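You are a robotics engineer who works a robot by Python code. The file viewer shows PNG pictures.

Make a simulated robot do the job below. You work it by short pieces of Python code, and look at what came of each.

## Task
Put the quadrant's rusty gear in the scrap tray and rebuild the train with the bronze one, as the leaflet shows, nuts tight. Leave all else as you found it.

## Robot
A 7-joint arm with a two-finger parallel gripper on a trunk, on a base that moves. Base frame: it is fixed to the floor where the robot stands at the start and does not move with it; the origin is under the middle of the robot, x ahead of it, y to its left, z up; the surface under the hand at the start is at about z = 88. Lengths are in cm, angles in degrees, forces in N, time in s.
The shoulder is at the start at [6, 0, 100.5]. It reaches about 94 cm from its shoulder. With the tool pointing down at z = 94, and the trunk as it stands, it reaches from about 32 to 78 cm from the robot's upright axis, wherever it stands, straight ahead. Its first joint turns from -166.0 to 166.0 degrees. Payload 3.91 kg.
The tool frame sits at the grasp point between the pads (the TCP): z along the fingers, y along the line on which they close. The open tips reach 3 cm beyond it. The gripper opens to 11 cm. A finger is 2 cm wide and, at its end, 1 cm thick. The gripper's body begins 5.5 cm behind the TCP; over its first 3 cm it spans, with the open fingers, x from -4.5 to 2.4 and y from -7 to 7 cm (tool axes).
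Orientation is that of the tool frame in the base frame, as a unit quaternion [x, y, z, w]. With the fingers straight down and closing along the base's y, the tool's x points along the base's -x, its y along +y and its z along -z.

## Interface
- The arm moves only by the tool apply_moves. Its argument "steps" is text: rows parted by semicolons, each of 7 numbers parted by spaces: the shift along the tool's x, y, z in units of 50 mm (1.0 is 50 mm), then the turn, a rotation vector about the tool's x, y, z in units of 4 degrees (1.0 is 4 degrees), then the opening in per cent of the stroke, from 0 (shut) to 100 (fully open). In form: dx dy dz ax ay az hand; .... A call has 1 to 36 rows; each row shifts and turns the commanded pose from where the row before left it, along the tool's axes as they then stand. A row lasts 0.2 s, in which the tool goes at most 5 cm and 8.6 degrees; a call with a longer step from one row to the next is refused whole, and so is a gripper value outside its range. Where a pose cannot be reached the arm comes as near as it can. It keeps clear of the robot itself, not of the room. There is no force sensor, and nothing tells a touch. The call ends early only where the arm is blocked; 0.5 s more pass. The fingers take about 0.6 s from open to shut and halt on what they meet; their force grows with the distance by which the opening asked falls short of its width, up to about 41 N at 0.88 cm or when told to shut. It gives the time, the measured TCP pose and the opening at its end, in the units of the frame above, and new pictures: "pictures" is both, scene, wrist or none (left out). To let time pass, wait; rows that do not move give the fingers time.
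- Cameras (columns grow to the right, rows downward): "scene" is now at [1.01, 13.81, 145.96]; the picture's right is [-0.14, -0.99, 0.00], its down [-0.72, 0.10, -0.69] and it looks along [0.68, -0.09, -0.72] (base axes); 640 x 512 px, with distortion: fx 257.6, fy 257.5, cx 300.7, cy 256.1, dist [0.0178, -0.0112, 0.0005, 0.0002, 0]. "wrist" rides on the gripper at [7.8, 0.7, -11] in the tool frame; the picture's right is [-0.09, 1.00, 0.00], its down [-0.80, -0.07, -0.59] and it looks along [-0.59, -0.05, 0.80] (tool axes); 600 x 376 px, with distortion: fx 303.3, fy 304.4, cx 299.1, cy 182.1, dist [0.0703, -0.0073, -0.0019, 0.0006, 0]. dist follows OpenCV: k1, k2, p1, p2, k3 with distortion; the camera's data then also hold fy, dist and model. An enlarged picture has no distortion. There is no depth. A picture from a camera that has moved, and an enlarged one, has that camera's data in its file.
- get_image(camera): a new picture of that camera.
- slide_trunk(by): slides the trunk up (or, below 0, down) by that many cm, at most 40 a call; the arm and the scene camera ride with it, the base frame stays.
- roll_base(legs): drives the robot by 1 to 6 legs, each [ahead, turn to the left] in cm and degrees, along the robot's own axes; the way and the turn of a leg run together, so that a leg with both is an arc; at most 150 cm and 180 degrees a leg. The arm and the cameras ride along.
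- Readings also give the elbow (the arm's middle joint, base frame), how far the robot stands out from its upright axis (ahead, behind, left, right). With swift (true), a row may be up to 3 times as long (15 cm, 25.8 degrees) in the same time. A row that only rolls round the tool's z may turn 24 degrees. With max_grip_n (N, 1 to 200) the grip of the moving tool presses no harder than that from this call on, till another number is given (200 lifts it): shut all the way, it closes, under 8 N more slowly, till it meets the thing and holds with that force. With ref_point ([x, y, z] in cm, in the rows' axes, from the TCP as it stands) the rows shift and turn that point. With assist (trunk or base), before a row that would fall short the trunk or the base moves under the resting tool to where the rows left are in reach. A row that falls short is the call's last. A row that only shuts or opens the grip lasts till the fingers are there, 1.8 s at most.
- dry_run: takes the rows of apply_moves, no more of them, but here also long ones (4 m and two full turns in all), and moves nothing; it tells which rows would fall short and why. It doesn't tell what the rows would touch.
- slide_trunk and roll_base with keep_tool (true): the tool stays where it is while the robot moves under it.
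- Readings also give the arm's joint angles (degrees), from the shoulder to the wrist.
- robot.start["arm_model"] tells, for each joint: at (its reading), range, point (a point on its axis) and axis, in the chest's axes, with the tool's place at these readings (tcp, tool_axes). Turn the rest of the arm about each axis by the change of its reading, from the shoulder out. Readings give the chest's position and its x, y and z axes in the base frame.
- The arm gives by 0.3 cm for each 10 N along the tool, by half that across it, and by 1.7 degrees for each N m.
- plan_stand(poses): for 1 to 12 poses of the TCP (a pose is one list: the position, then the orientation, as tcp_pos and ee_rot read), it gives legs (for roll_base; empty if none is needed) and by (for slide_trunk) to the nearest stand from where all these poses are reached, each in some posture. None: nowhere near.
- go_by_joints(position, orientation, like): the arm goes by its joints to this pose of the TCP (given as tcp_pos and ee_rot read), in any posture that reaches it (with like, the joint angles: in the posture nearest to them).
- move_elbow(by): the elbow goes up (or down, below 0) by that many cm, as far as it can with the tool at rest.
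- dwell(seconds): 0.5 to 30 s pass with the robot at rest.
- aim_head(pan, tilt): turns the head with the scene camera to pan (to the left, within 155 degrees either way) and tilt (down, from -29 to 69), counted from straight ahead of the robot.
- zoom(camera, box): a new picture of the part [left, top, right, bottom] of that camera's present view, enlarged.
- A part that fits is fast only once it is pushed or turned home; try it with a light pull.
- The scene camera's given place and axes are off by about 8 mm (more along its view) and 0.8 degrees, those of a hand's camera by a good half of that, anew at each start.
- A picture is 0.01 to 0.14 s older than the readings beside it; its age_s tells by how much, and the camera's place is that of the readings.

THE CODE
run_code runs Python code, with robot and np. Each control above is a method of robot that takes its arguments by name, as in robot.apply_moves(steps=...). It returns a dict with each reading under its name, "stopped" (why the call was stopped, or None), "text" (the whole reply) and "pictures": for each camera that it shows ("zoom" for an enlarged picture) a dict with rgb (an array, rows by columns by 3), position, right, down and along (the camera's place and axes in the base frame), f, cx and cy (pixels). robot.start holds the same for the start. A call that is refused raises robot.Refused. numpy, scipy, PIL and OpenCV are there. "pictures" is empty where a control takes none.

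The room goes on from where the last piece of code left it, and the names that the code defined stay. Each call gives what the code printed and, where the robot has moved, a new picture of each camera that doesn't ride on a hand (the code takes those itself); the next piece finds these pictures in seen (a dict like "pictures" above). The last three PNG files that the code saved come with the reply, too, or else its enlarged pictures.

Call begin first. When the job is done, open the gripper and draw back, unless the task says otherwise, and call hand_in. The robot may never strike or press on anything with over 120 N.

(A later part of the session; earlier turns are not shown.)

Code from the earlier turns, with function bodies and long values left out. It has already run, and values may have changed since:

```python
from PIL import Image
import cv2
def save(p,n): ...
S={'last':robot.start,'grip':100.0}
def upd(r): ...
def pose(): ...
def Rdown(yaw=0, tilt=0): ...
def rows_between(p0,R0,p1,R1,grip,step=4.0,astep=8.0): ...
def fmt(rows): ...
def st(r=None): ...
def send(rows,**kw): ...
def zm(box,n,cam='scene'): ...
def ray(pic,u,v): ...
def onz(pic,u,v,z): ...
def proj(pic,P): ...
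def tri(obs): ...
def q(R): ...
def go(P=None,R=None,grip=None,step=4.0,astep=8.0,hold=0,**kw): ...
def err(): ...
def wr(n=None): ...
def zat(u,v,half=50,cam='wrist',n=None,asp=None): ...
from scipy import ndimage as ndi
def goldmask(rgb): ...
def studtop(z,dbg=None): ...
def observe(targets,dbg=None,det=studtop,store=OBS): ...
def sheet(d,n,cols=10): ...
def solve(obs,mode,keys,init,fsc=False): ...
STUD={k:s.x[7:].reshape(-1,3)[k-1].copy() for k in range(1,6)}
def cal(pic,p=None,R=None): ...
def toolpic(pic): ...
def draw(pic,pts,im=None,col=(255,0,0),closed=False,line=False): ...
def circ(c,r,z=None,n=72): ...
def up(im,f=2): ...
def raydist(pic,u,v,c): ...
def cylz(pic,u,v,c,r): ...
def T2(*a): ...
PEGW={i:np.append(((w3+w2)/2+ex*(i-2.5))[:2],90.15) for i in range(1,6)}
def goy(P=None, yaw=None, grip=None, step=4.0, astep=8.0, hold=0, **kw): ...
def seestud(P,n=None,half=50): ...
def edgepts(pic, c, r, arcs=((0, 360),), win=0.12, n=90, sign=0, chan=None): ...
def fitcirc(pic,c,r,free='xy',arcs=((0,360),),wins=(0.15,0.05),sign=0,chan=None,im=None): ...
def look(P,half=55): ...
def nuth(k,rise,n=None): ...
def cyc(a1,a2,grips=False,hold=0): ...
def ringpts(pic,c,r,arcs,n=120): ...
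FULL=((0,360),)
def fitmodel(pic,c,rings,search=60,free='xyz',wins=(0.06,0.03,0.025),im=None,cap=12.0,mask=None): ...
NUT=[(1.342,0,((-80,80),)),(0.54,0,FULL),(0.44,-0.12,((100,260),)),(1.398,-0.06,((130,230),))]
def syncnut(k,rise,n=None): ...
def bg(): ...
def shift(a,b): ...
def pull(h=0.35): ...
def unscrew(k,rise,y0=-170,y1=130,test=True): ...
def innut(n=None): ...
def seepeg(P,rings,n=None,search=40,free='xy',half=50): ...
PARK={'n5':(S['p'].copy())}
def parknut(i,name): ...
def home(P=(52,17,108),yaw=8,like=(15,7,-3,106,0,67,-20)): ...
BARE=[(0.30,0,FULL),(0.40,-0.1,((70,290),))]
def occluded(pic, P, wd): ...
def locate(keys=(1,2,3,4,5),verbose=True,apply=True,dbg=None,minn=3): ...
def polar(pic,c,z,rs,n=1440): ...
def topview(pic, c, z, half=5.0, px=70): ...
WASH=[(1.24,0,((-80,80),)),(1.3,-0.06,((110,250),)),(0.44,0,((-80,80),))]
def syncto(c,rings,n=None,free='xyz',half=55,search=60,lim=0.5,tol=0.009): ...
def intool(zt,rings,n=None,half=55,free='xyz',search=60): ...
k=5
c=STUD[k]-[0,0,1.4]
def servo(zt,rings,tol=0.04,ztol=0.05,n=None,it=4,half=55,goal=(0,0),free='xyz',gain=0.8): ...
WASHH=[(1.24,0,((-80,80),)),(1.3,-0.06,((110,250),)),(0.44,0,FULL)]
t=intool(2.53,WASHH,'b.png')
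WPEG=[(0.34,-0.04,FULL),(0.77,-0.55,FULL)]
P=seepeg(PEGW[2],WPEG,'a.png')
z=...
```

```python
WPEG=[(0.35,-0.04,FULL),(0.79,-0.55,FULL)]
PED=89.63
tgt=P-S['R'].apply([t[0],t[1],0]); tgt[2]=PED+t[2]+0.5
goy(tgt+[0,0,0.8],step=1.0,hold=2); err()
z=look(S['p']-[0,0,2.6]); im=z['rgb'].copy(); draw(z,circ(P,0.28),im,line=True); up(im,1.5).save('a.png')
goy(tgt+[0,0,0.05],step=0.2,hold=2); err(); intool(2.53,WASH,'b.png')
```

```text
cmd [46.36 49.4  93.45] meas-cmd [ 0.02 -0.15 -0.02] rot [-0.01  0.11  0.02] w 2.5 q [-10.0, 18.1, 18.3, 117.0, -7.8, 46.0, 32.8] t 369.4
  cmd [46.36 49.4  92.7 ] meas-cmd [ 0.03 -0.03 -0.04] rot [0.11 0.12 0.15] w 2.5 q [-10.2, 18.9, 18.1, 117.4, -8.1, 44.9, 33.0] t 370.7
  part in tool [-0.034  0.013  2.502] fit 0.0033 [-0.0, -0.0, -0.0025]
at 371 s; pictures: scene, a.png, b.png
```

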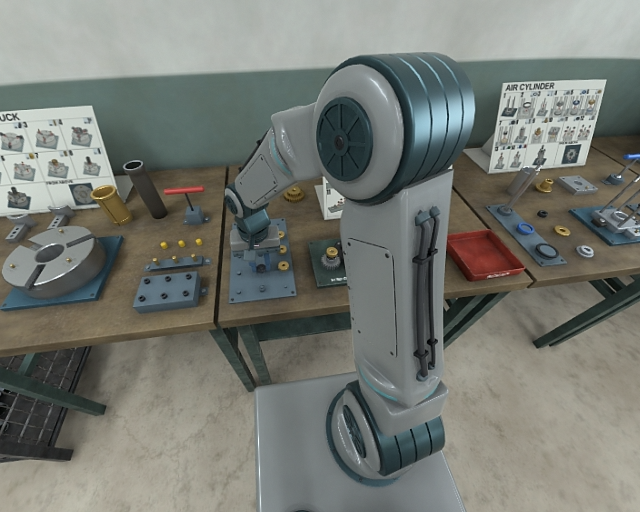

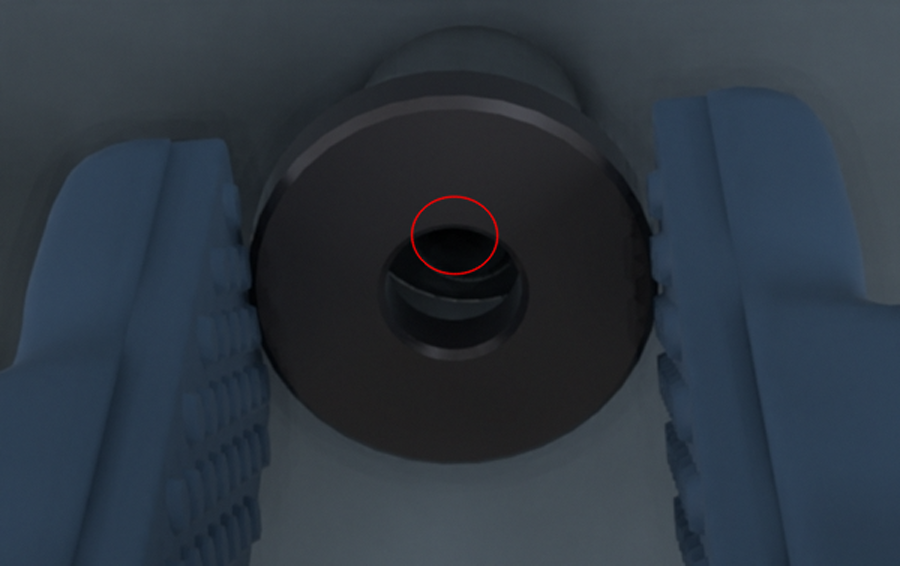

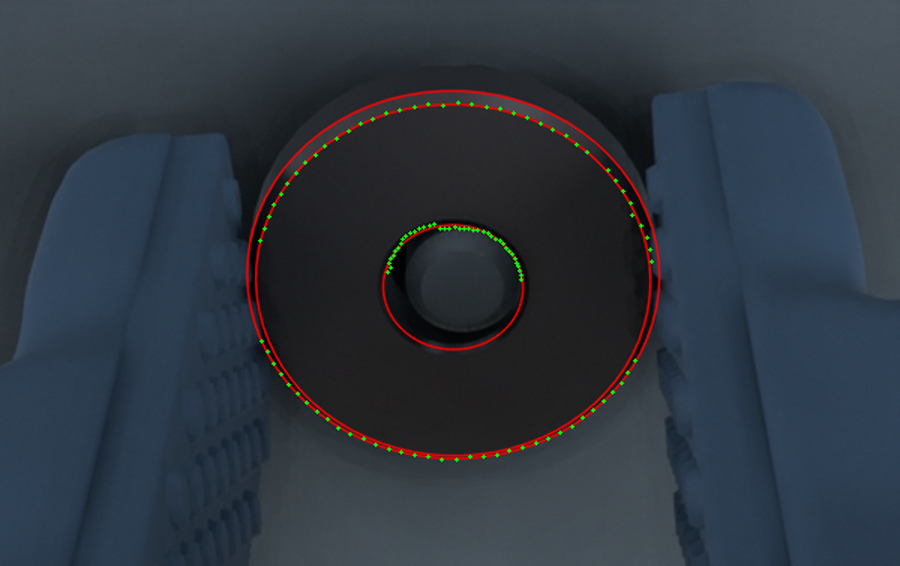

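```python
def release(g1,g2):
    goy(grip=g1); goy(grip=g2,hold=1)
release(27,34); intool(2.53,WASH)
goy(S['p']+[0,0,4.5],step=1.5,hold=1)
c=np.append(P[:2],PED+0.5); z=look(c); x=fitmodel(z,c,WASH); PARK['w5']=x[0]; print(x)
def takewasher(k):
    c=STUD[k]-[0,0,1.4]
    goy([S['p'][0],S['p'][1],107]); goy([53,17,107],grip=100,hold=2); locate()
    goy(STUD[k]+[0,0,5.5],grip=34,hold=1); syncto(c,WASH)
    goy(STUD[k]+[0,0,1.7],step=1,hold=1); syncto(c,WASH)
    goy(STUD[k]+[0,0,1.25],step=0.3,hold=1); servo(2.65,WASH,it=3)
    goy(S['p']-[0,0,0.07],hold=2); intool(2.58,WASH)
    goy(grip=0,hold=1,max_grip_n=20); err(); intool(2.56,WASH,'a.png')
    goy(S['p']+[0,0,0.6],step=0.2,hold=1); err(); intool(2.56,WASH)
    u,v=proj(seen['scene'],STUD[k])[0]; z=zat(u,v+4,half=25,cam='scene'); save(z,'b.png')
takewasher(4)
```

```text
part in tool [-0.012  0.011  2.485] fit 0.0034 [0.0008, -0.0004, -0.0041]
(array([46.39196631, 49.44371724, 90.2341956 ]), 0.003416998353066747, [0.0016, -0.0007, -0.0042])
  true-cmd [ 0.053 -0.139 -0.029] from [2, 3, 4, 5] worst 0.016
  sync [ 0.043  0.076 -0.086] fit 0.0051 [0.0035, -0.0023, -0.0166]
  sync [-0.065  0.029 -0.01 ] fit 0.0047 [0.0021, -0.0036, -0.01]
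  part in tool [0.096 0.025 2.68 ] fit 0.0049 [0.0022, -0.0012, -0.0088]
  part in tool [-0.04  -0.018  2.654] fit 0.0053 [0.0016, -0.0019, -0.0069]
  part in tool [-0.06   0.083  2.562] fit 0.0051 [0.0016, -0.0041, -0.0088]
  cmd [53.6  14.84 98.99] meas-cmd [ 0.05 -0.15 -0.01] rot [0.11 0.12 0.02] w 2.53 q [20.0, 14.6, -2.8, 110.2, 1.0, 55.3, -23.3] t 384.6
  part in tool [-0.054  0.022  2.552] fit 0.0055 [-0.001, 0.0037, 0.0012]
  cmd [53.6  14.84 99.59] meas-cmd [ 0.04 -0.14  0.04] rot [0.11 0.12 0.02] w 2.53 q [20.0, 14.1, -2.9, 109.7, 1.0, 56.4, -23.3] t 385.5
  part in tool [-0.038  0.017  2.505] fit 0.0065 [0.0033, -0.0025, -0.0204]
at 386 s; pictures: scene, a.png, b.png
```

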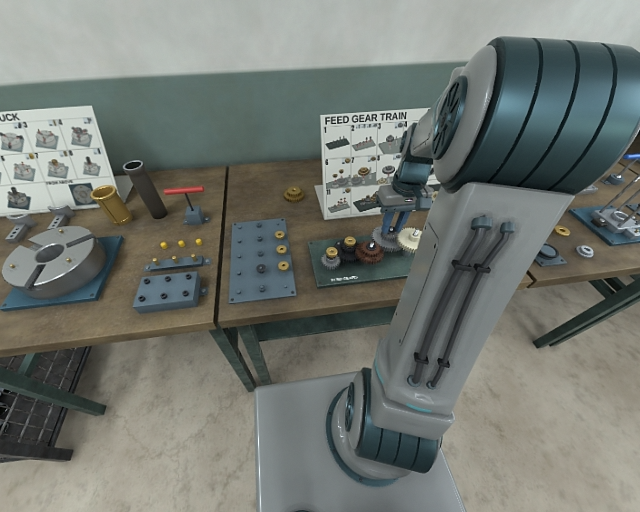

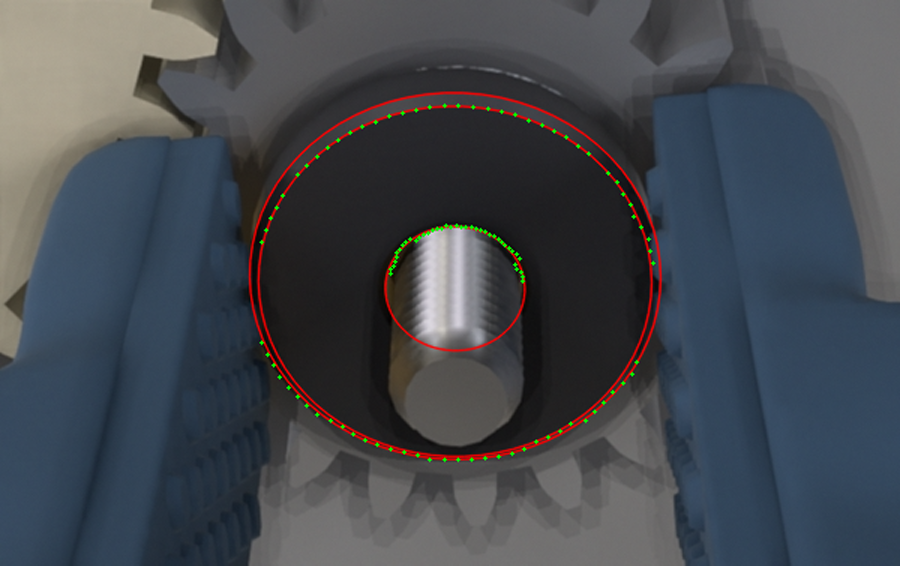

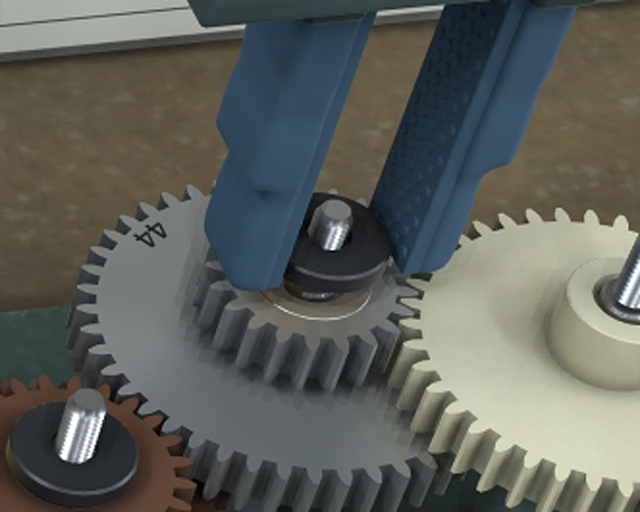

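```python
PED=89.68
def parkwasher(i,name):
    goy(S['p']+[0,0,2],step=0.3,hold=1)
    goy([S['p'][0],S['p'][1],107]); goy([PEGW[i][0],44,107]); goy(PEGW[i]+[0,0,7.8],hold=2); err()
    t=intool(2.53,WASH); P=seepeg(PEGW[i],WPEG,'a.png'); assert np.linalg.norm(P-PEGW[i])<0.3
    tgt=P-S['R'].apply([t[0],t[1],0]); tgt[2]=PED+t[2]+0.5
    goy(tgt+[0,0,0.8],step=1.0,hold=2)
    goy(tgt+[0,0,0.03],step=0.2,hold=2); err(); t2=intool(2.53,WASH,'b.png')
    return P,t,t2
def leavewasher(P,name):
    release(27,34); intool(2.53,WASH)
    goy(S['p']+[0,0,4.5],step=1.5,hold=1)
    c=np.append(P[:2],PED+0.5); z=look(c); x=fitmodel(z,c,WASH); PARK[name]=x[0]; print(x); save(z,'c.png')
P,t,t2=parkwasher(3,'w4')
```

```text
cmd [52.25 50.18 97.95] meas-cmd [ 0.03 -0.13  0.04] rot [0.11 0.12 0.02] w 2.53 q [-9.7, 21.0, 15.9, 103.5, -6.5, 56.5, 28.2] t 391.4
  part in tool [-0.024  0.018  2.489] fit 0.0074 [-0.0021, 0.0037, 0.0073]
  seen-expected [0.143 0.136 0.   ] fit 0.0097 [0.0009, 0.0082]
  cmd [52.37 50.3  92.7 ] meas-cmd [-0.12 -0.19  0.01] rot [0.11 0.12 0.02] w 2.53 q [-10.7, 25.3, 14.9, 106.5, -8.1, 49.2, 29.5] t 394.1
  part in tool [-0.042  0.015  2.508] fit 0.0073 [0.0027, -0.0007, -0.0135]
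at 394 s; pictures: scene, a.png, b.png
```

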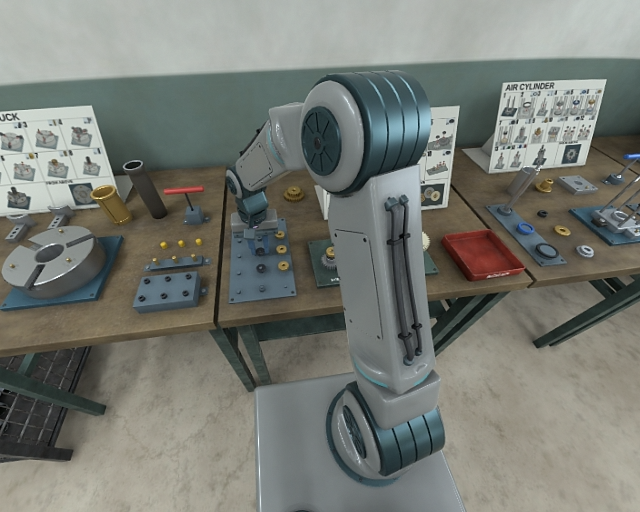

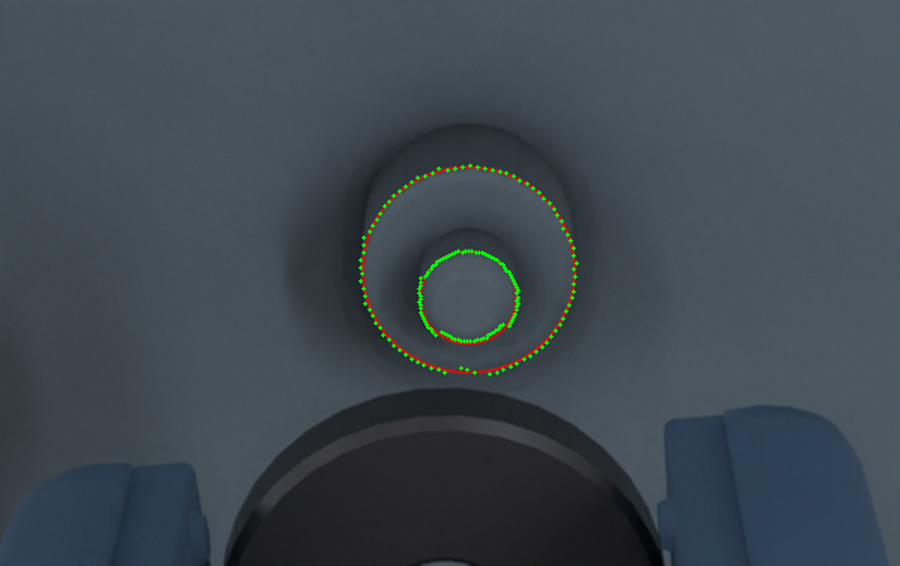

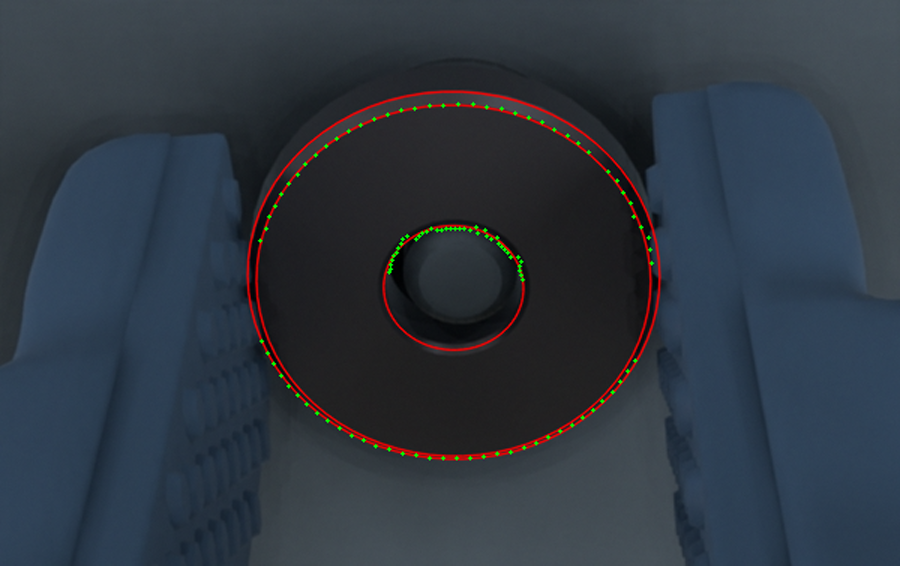

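```python
leavewasher(P,'w4'); takewasher(3)
```

```text
part in tool [-0.016 -0.028  2.537] fit 0.0042 [0.0021, -0.0017, -0.0095]
(array([52.37896238, 50.29002509, 90.0533415 ]), 0.004255245935611551, [0.0025, -0.0009, -0.01])
  true-cmd [-0.101  0.042 -0.005] from [2, 3, 4, 5] worst 0.021
  sync [-0.037  0.004  0.011] fit 0.0042 [0.0029, -0.0017, -0.0184]
  sync [ 0.064 -0.027 -0.03 ] fit 0.0034 [0.0024, -0.0008, -0.0101]
  part in tool [0.045 0.027 2.68 ] fit 0.0034 [0.0024, -0.0023, -0.0096]
  part in tool [-0.046  0.01   2.675] fit 0.0036 [0.002, -0.0012, -0.0088]
  part in tool [-0.051  0.008  2.676] fit 0.0033 [0.0021, -0.0012, -0.0093]
  part in tool [0.049 0.014 2.565] fit 0.0040 [0.0025, -0.0015, -0.0081]
  cmd [49.63 20.36 97.57] meas-cmd [ 0.01 -0.    0.11] rot [-0.12  0.11 -0.09] w 2.5 q [16.1, 9.1, 0.2, 120.4, -0.2, 50.6, -15.6] t 408.4
  part in tool [0.021 0.011 2.533] fit 0.0052 [0.0008, -0.0015, -0.0141]
  cmd [49.63 20.36 98.17] meas-cmd [ 0.15 -0.07  0.  ] rot [-0.12  0.11 -0.09] w 2.5 q [16.0, 8.7, 0.2, 119.9, -0.2, 51.6, -15.6] t 409.3
  part in tool [-8.000e-03  1.000e-03  2.608e+00] fit 0.0059 [-0.0004, 0.0021, -0.0008]
at 409 s; pictures: scene, c.png, a.png, b.png
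```

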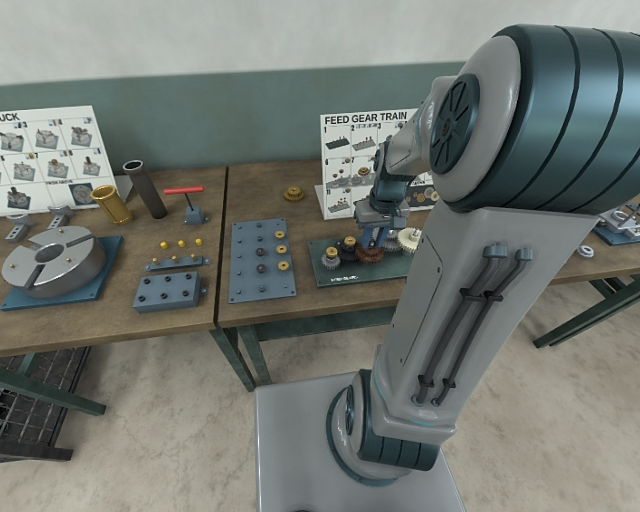

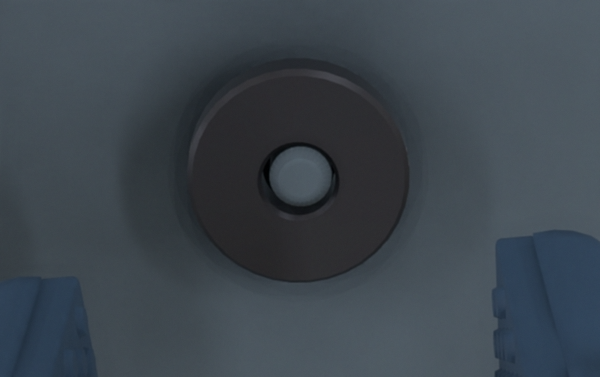

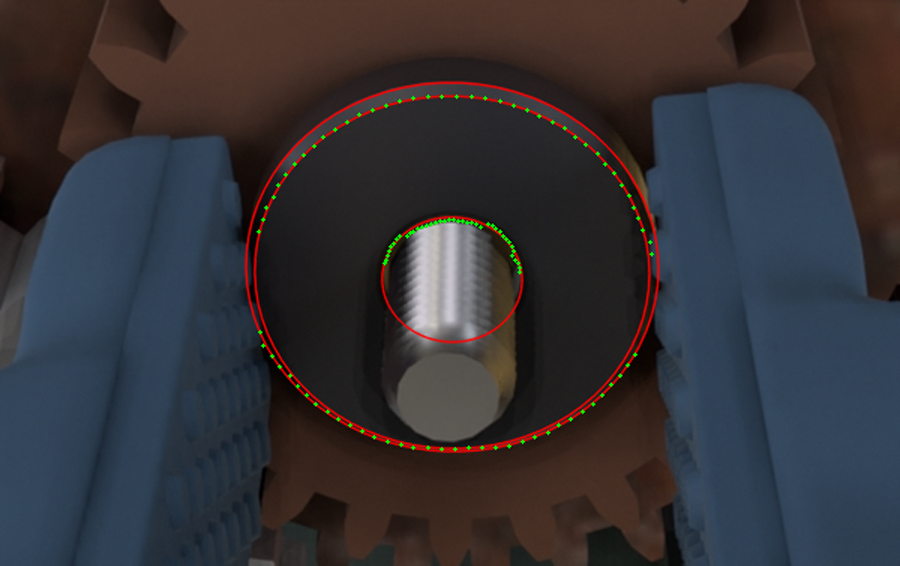

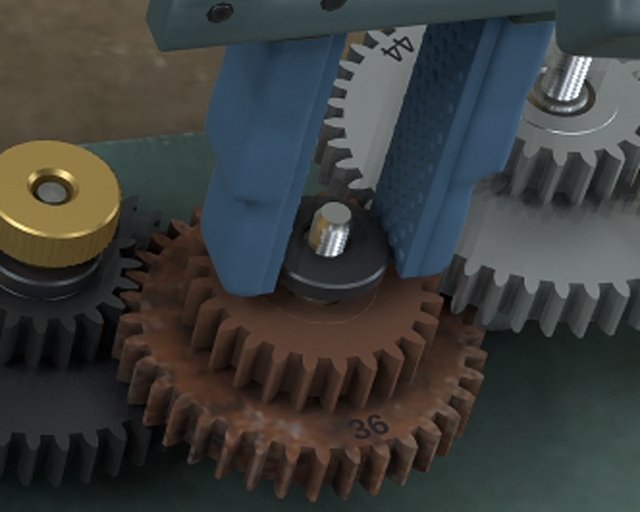

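```python
P,t,t2=parkwasher(4,'w3')
```

```text
cmd [58.17 50.97 97.95] meas-cmd [ 0.13 -0.15 -0.07] rot [-0.12  0.11 -0.09] w 2.5 q [-10.2, 28.7, 13.7, 91.3, -7.5, 61.1, 26.0] t 415.1
  part in tool [0.02  0.012 2.543] fit 0.0049 [-0.002, 0.0018, 0.0081]
  seen-expected [0.111 0.158 0.   ] fit 0.0129 [-0.0005, 0.013]
  cmd [58.3  51.12 92.75] meas-cmd [0.01 0.01 0.06] rot [-0.13  0.22 -0.09] w 2.5 q [-10.9, 32.5, 12.9, 94.0, -8.5, 54.6, 26.9] t 417.8
  part in tool [0.01  0.011 2.552] fit 0.0042 [0.0016, -0.0007, -0.0176]
at 418 s; pictures: scene, a.png, b.png
```

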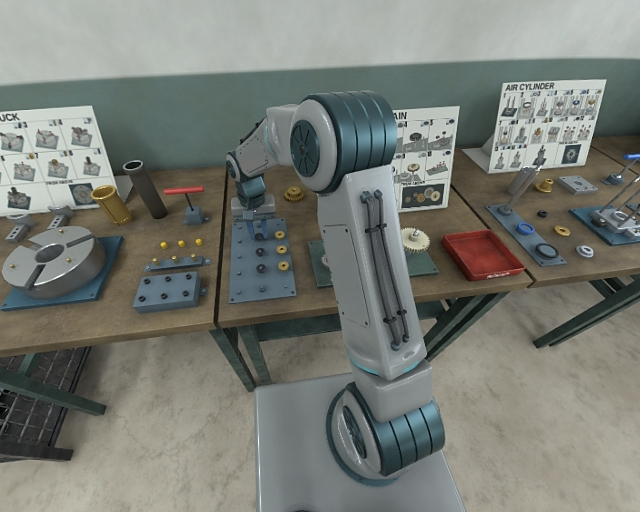

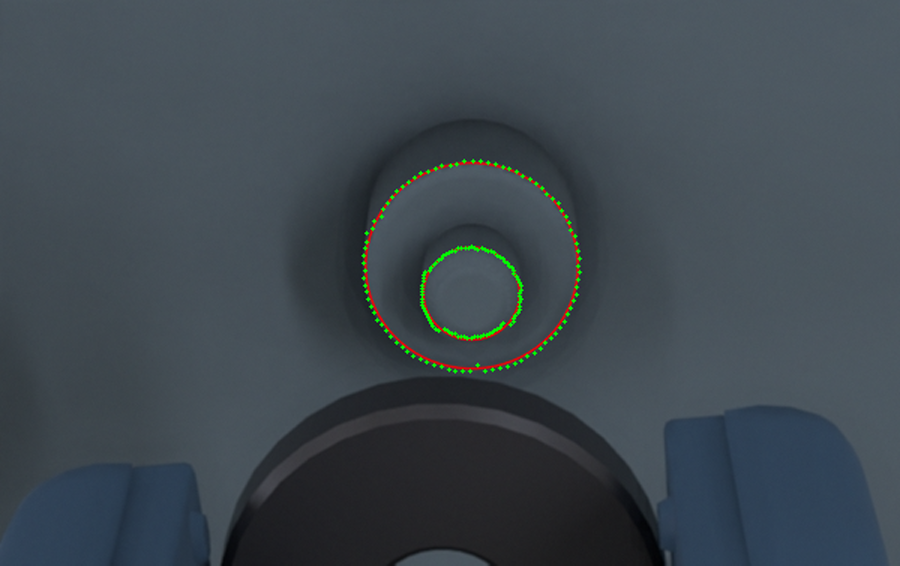

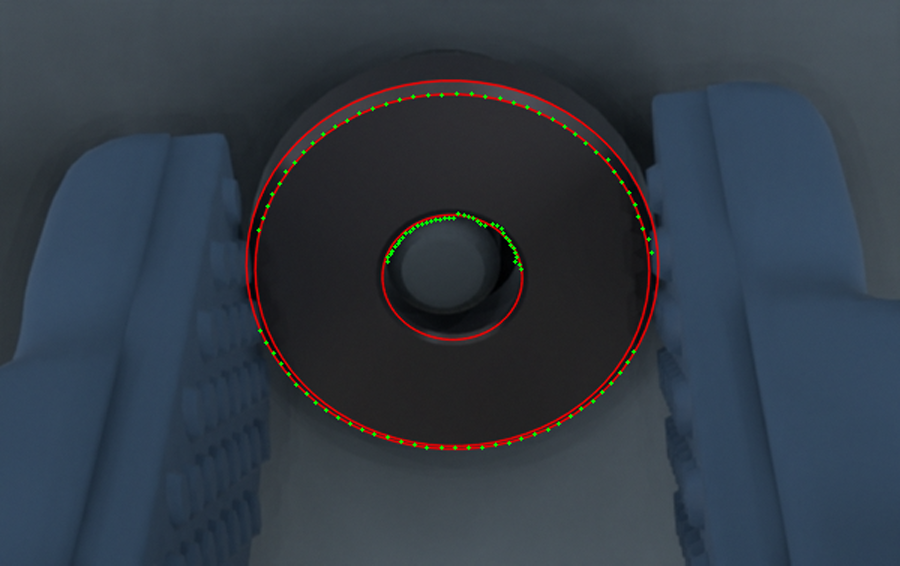

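```python
leavewasher(P,'w3')
goy([S['p'][0],S['p'][1],107]); goy([55,16,107],grip=100,hold=2); locate()
G={k:look(STUD[k]-[0,0,3],h) for k,h in ((3,110),(4,110),(5,120))}
for k,n in ((3,'a'),(4,'b'),(5,'c')):
    zt=STUD[k][2]-(3.4 if k==5 else 2.0)
    im=topview(G[k],STUD[k],zt,5,90)
    for r in (0.6,0.75,1.25,2.2,2.6,4.2): cv2.circle(im,(450,450),int(r*90),(255,0,0),1)
    Image.fromarray(im).save(n+'.png')
```

```text
part in tool [ 0.038 -0.018  2.636] fit 0.0046 [0.0012, -0.0018, -0.0049]
(array([58.31105961, 51.12418716, 90.03977463]), 0.003653413633997571, [0.0009, -0.0003, -0.0058])
  true-cmd [ 0.003 -0.043  0.038] from [2, 4, 5] worst 0.004
at 424 s; pictures: scene, a.png, b.png, c.png
```

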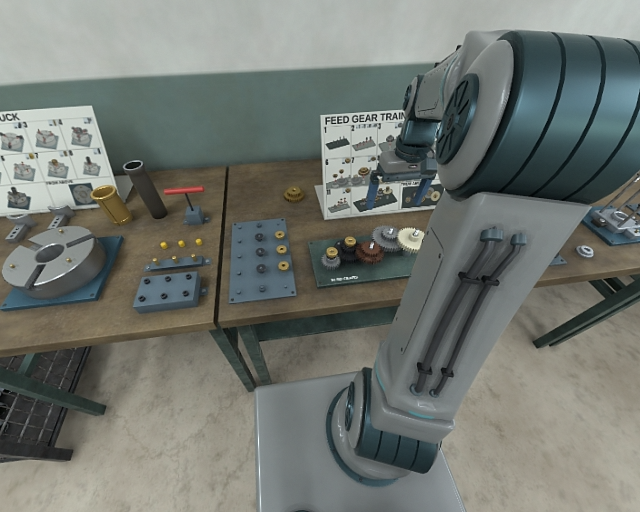

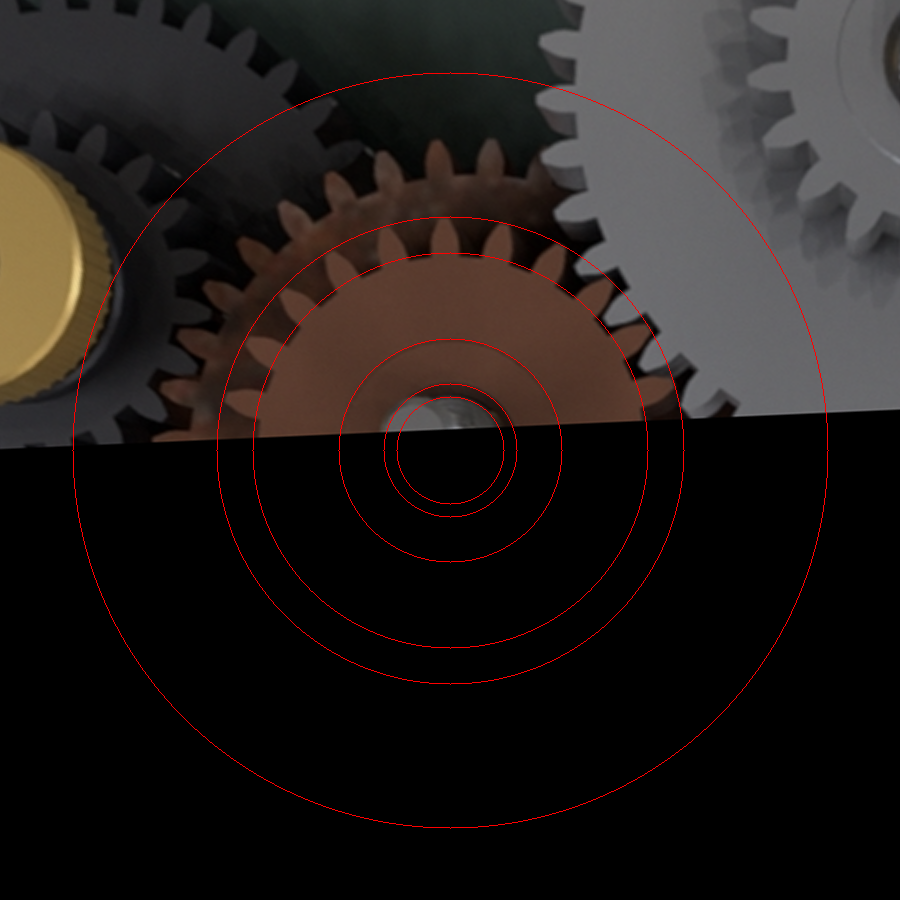

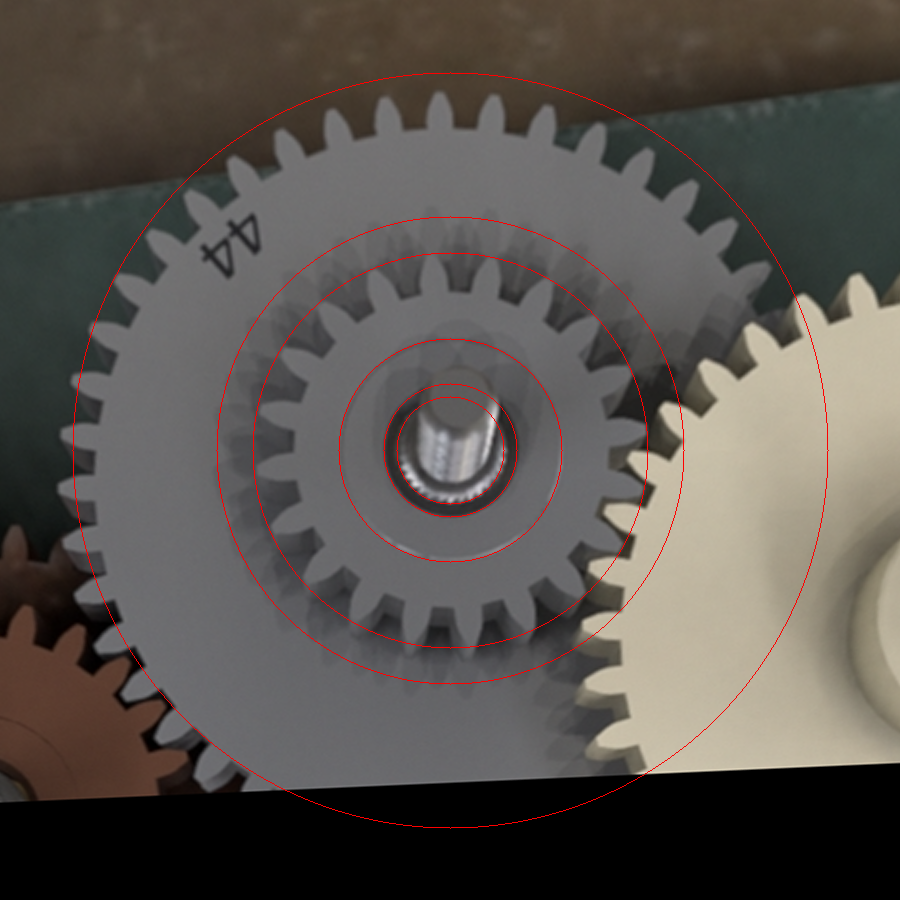

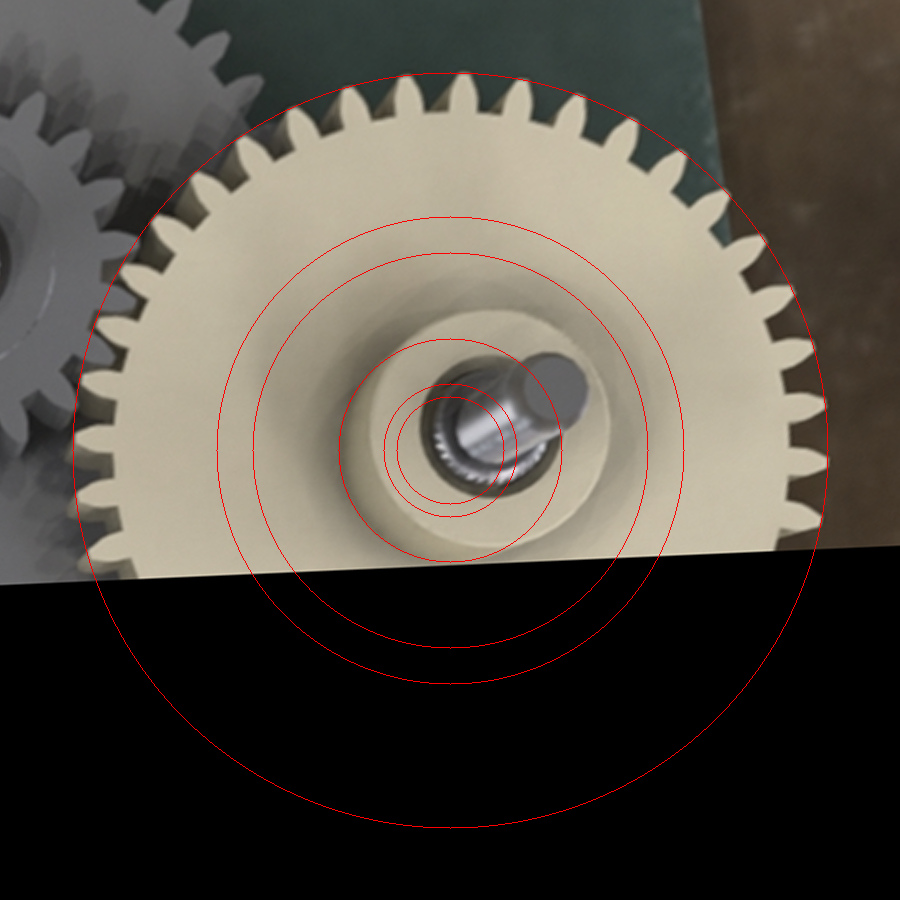

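```python
def phase(pic,c,z,N,arcs=((0,360),),n=2880,verbose=False):
    # tooth-centre angle (base frame, degrees, modulo the pitch); arcs in base-frame degrees
    rp=N*0.1
    body=polar(pic,c,z,np.linspace(rp-0.42,rp-0.32,3),n).astype(float).mean(0)
    body=ndi.median_filter(body,size=(int(n/N*1.0),1),mode='wrap')
    ring=polar(pic,c,z,np.linspace(rp-0.1,rp+0.06,7),n).astype(float)
    dist=np.linalg.norm(ring-body[None],axis=2)/(np.linalg.norm(body,axis=1)[None]+10)
    sig=np.exp(-(dist/0.16)**2).mean(0); a=np.arange(n)*360/n
    wgt=np.zeros(n)
    for p,q_ in arcs:
        t=((a-p)%360)/(q_-p); wgt=np.maximum(wgt,np.where(t<=1,np.sin(np.pi*np.clip(t,0,1))**0.5,0))
    wgt*=(ring.sum(2).min(0)>0)
    sig0=sig-(sig*wgt).sum()/wgt.sum()
    F=(wgt*sig0*np.exp(1j*N*np.radians(a))).sum()/wgt.sum()
    return (np.degrees(np.angle(F))/N)%(360/N),abs(F)
def drawteeth(im,N,ph,half=5,px=90,col=(255,0,0),off=(0,0)):
    for i in range(N):
        a=np.radians(ph+i*360/N); r0,r1=N*0.1-0.25,N*0.1+0.2
        p=[(int((half-off[1]-r*np.sin(a))*px*16),int((half-off[0]-r*np.cos(a))*px*16)) for r in (r0,r1)]
        cv2.line(im,p[0],p[1],col,1,cv2.LINE_AA,4)
def ang(a,b): d=STUD[b]-STUD[a]; return np.degrees(np.arctan2(d[1],d[0]))
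def meshoff(ka,Na,pa,kb,Nb,pb):
    # in tooth pitches: 0 when a tooth of one stands in the middle of a gap of the other
    ta=(pa-ang(ka,kb))/(360/Na); tb=(pb-ang(kb,ka))/(360/Nb)
    return ((ta+tb-0.5)+0.5)%1-0.5
goy([51.5,19,108],hold=2); locate()
G={k:look(STUD[k]-[0,0,3],h) for k,h in ((2,90),(3,110),(4,110),(5,130))}
PH0={}
for nme,k,N,dz,arcs in (('2p',2,20,2.0,((150,320),)),('3w',3,36,3.4,((110,260),)),('3p',3,24,2.0,((30,270),)),('4w',4,44,3.4,((-50,190),)),('4p',4,20,2.0,((-60,200),)),('5w',5,40,3.4,((0,360),))):
    ph,m=phase(G[k],STUD[k],STUD[k][2]-dz,N,arcs); PH0[nme]=ph; print(nme,round(ph,2),round(m,3),[round(phase(G[k],STUD[k],STUD[k][2]-dz,N,((a,a+(arcs[0][1]-arcs[0][0])/3),))[0],2) for a in np.linspace(*arcs[0],4)[:3]])
print([round(ang(a,a+1),1) for a in (2,3,4)])
print(meshoff(2,20,PH0['2p'],3,36,PH0['3w']),meshoff(3,24,PH0['3p'],4,44,PH0['4w']),meshoff(4,20,PH0['4p'],5,40,PH0['5w']))
im=topview(G[3],STUD[3],STUD[3][2]-3.4,5,90); drawteeth(im,36,PH0['3w']); Image.fromarray(im).save('a.png')
im=topview(G[2],STUD[2],STUD[2][2]-2.0,5,90); drawteeth(im,20,PH0['2p']); Image.fromarray(np.clip(im*2.0,0,255).astype(np.uint8)).save('b.png')
im=topview(G[5],STUD[5],STUD[5][2]-3.4,5,90); drawteeth(im,40,PH0['5w']); Image.fromarray(im).save('c.png')
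```

```text
true-cmd [ 0.042  0.056 -0.056] from [1, 2, 3, 4, 5] worst 0.022
2p 11.99 0.133 [np.float64(11.87), np.float64(12.12), np.float64(12.05)]
code57:14: RuntimeWarning: invalid value encountered in scalar divide
  sig0=sig-(sig*wgt).sum()/wgt.sum()
3w 6.81 0.159 [np.float64(6.86), np.float64(nan), np.float64(6.8)]
3p 1.8 0.289 [np.float64(1.53), np.float64(1.81), np.float64(2.04)]
4w 0.92 0.29 [np.float64(0.98), np.float64(0.82), np.float64(1.09)]
4p 5.71 0.274 [np.float64(5.85), np.float64(5.48), np.float64(6.06)]
5w 7.08 0.29 [np.float64(6.89), np.float64(7.11), np.float64(7.21)]
[np.float64(-110.3), np.float64(-54.3), np.float64(-110.2)]
0.010652260006273728 -0.012293604464533203 -0.022694088808409063
at 425 s; pictures: scene, a.png, b.png, c.png
```

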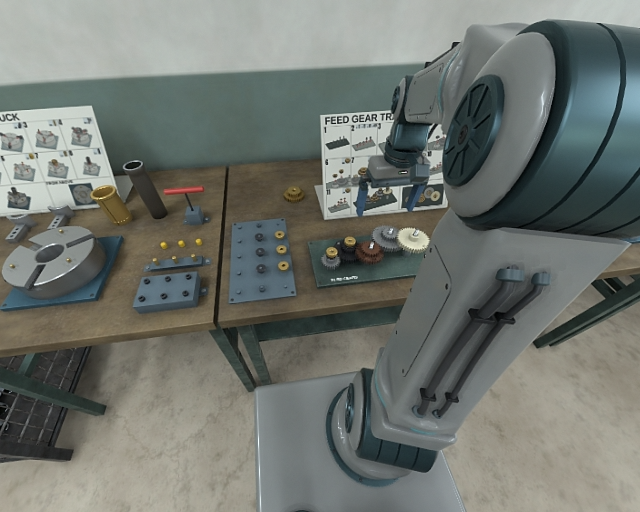

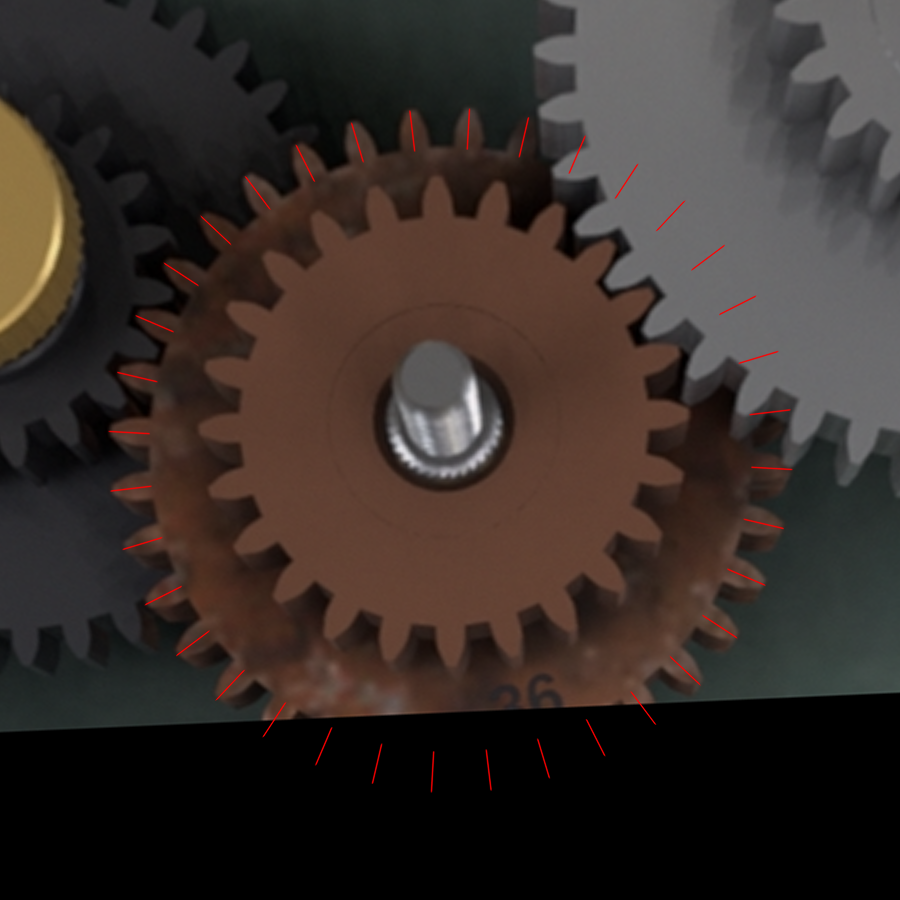

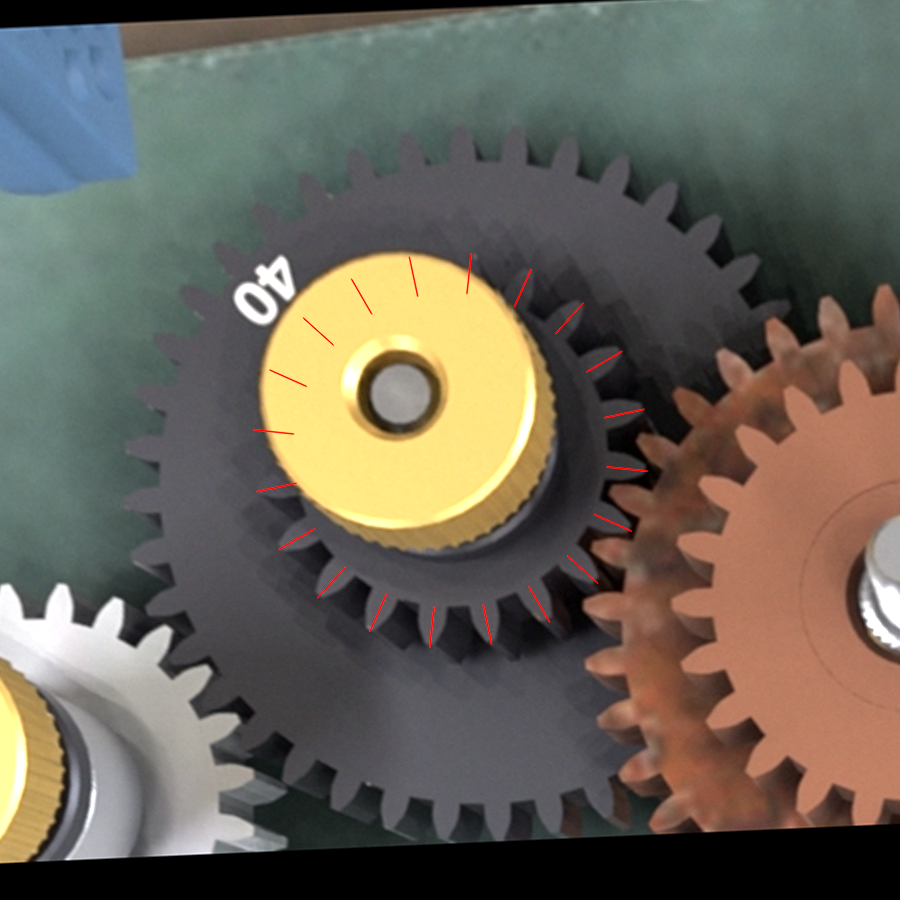

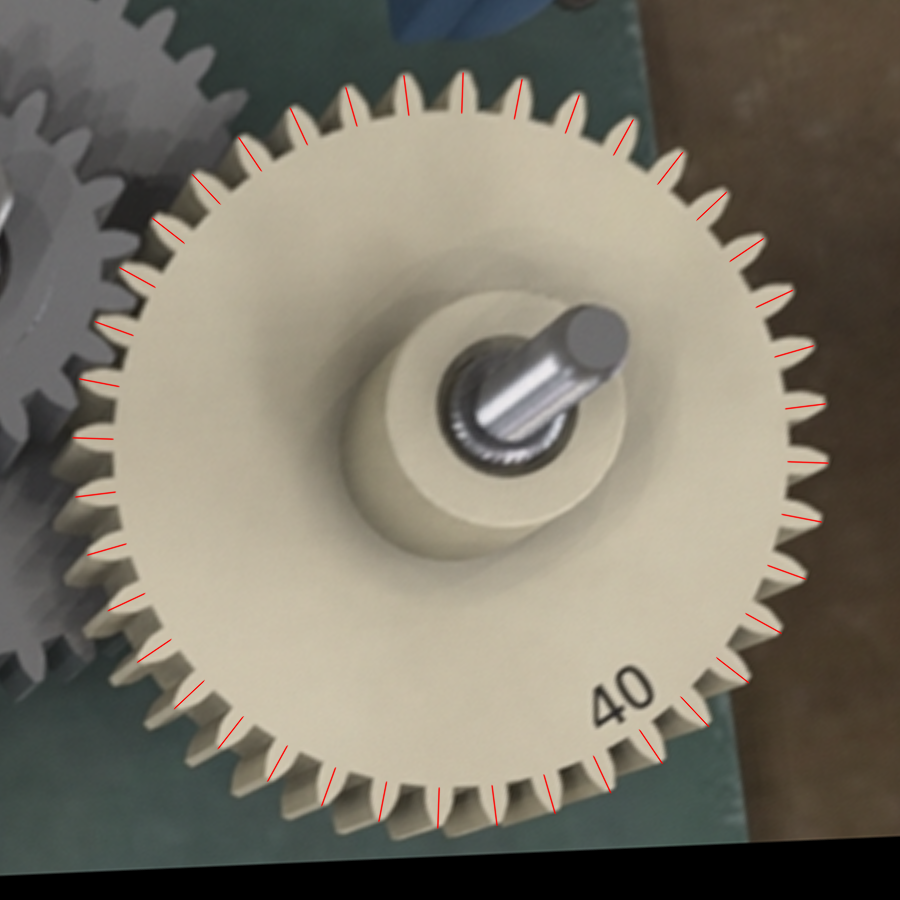

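```python
c=STUD[5]-[0,0,1.92]
goy(STUD[5]+[0,0,5],grip=34,hold=2)
z=look(c); im=z['rgb'].copy()
HUB=[(1.21,0,((-80,80),)),(1.25,-0.04,((100,260),)),(0.74,0,((-100,100),))]
x=fitmodel(z,c,HUB,free='xy',im=im); print((x[0]-c).round(3),x[1:]); up(im,1.5).save('a.png'); up(z['rgb'],1.5).save('b.png')
x=fitmodel(z,STUD[5],BARE,search=45,free='xy',wins=(0.04,0.025)); print((x[0]-STUD[5]).round(3),x[1:])
```

```text
[-0.042  0.18   0.   ] (0.005442243653890899, [0.0083, -0.0065, -0.0009])
[-0.078  0.174  0.   ] (0.013341400787202223, [0.0203, -0.0026])
at 428 s; pictures: scene, a.png, b.png
```

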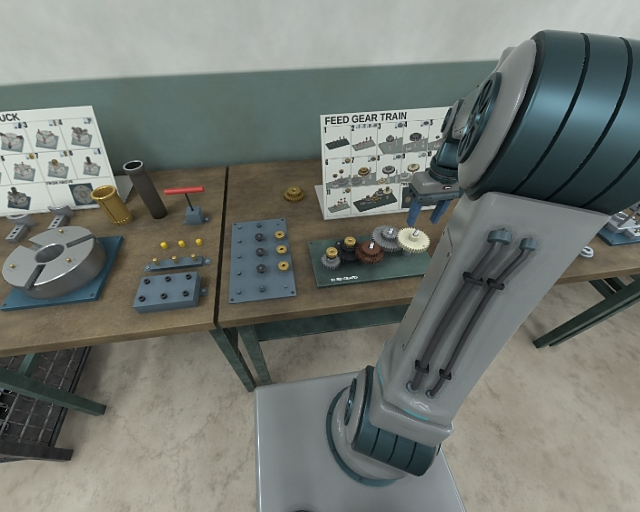

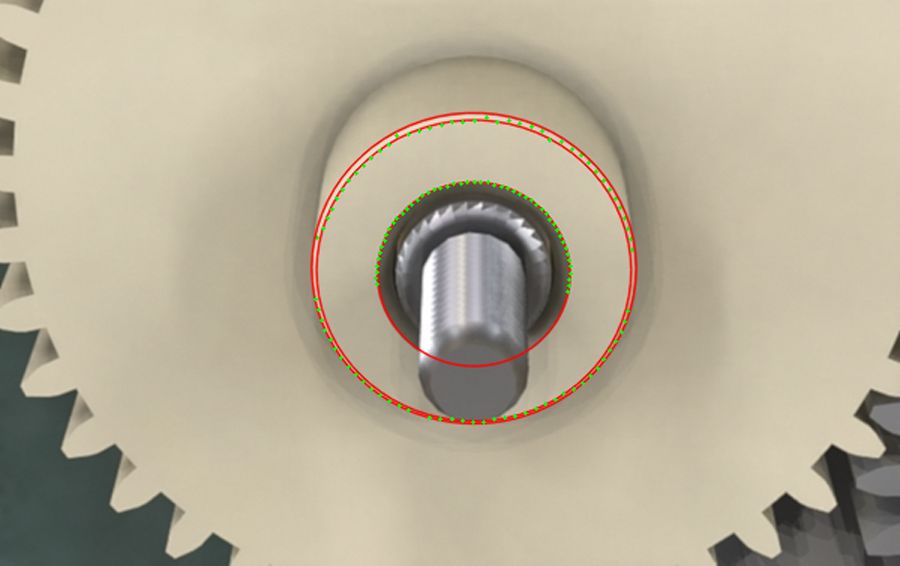

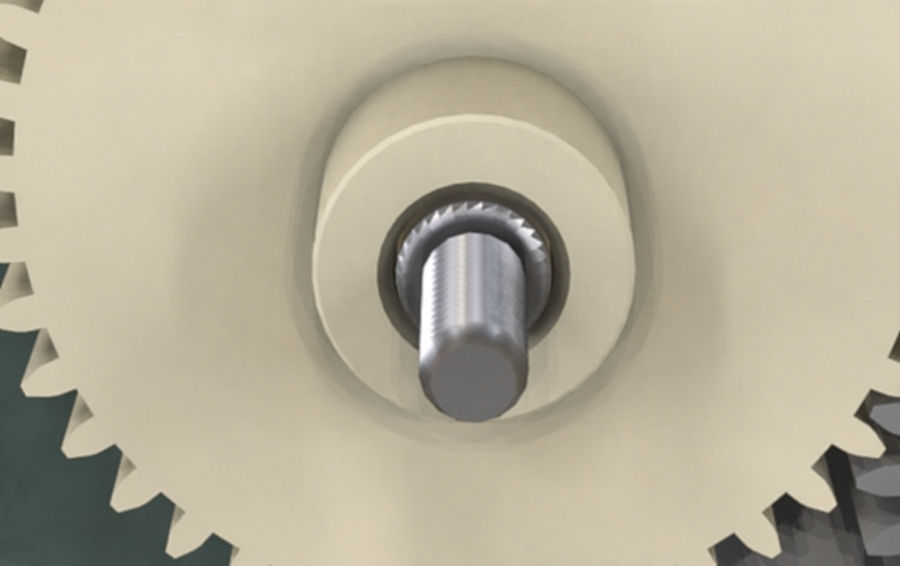

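```python
HUB=[(1.215,0,((-80,80),)),(1.245,-0.04,((100,150),(210,260))),(0.74,0,((-100,100),))]
c=STUD[5]-[0,0,1.94]
syncto(c,HUB,free='xy')
goy(STUD[5]+[0,0,1.5],step=1,hold=1); syncto(c,HUB,free='xy')
goy(STUD[5]+[0,0,-0.1],step=0.5,hold=1); servo(1.84,HUB,free='xy',it=3); intool(1.84,HUB)
goy(grip=0,hold=1,max_grip_n=30); err(); intool(1.84,HUB,'a.png')
GRAB={5:(S['p'].copy(),S['yaw'])}
goy(S['p']+[0,0,1.5],step=0.25,hold=1); err(); intool(1.84,HUB)
u,v=proj(seen['scene'],STUD[5])[0]; z=zat(u,v+8,half=35,cam='scene'); save(z,'b.png')
```

```text
sync [ 0.048 -0.172  0.   ] fit 0.0044 [0.0229, -0.0011, -0.0018]
  sync [-0.141  0.175  0.   ] fit 0.0067 [-0.0092, -0.0013, 0.0058]
  part in tool [0.01  0.059 1.84 ] fit 0.0082 [-0.0088, -0.0149, 0.005]
  part in tool [ 0.04  -0.066  1.84 ] fit 0.0075 [-0.0093, -0.0186, 0.0048]
  part in tool [0.026 0.041 1.84 ] fit 0.0079 [-0.0105, -0.018, 0.0039]
  part in tool [-0.036  0.036  1.967] fit 0.0055 [-0.004, -0.0017, 0.0066]
  cmd [51.52  9.2  99.12] meas-cmd [ 0.03 -0.09  0.  ] rot [ 0.01 -0.11  0.15] w 2.41 q [26.6, 14.1, -4.1, 110.6, 1.2, 55.3, -31.5] t 433.1
  part in tool [-0.062  0.013  1.928] fit 0.0066 [-0.006, 0.0031, 0.0074]
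  cmd [ 51.52   9.2  100.62] meas-cmd [ 0.04 -0.1   0.09] rot [0.   0.   0.15] w 2.41 q [26.5, 13.1, -4.2, 109.3, 1.2, 57.6, -31.4] t 434.7
  part in tool [-0.061  0.014  1.924] fit 0.0066 [-0.0054, 0.0027, 0.0083]
at 435 s; pictures: scene, a.png, b.png
```

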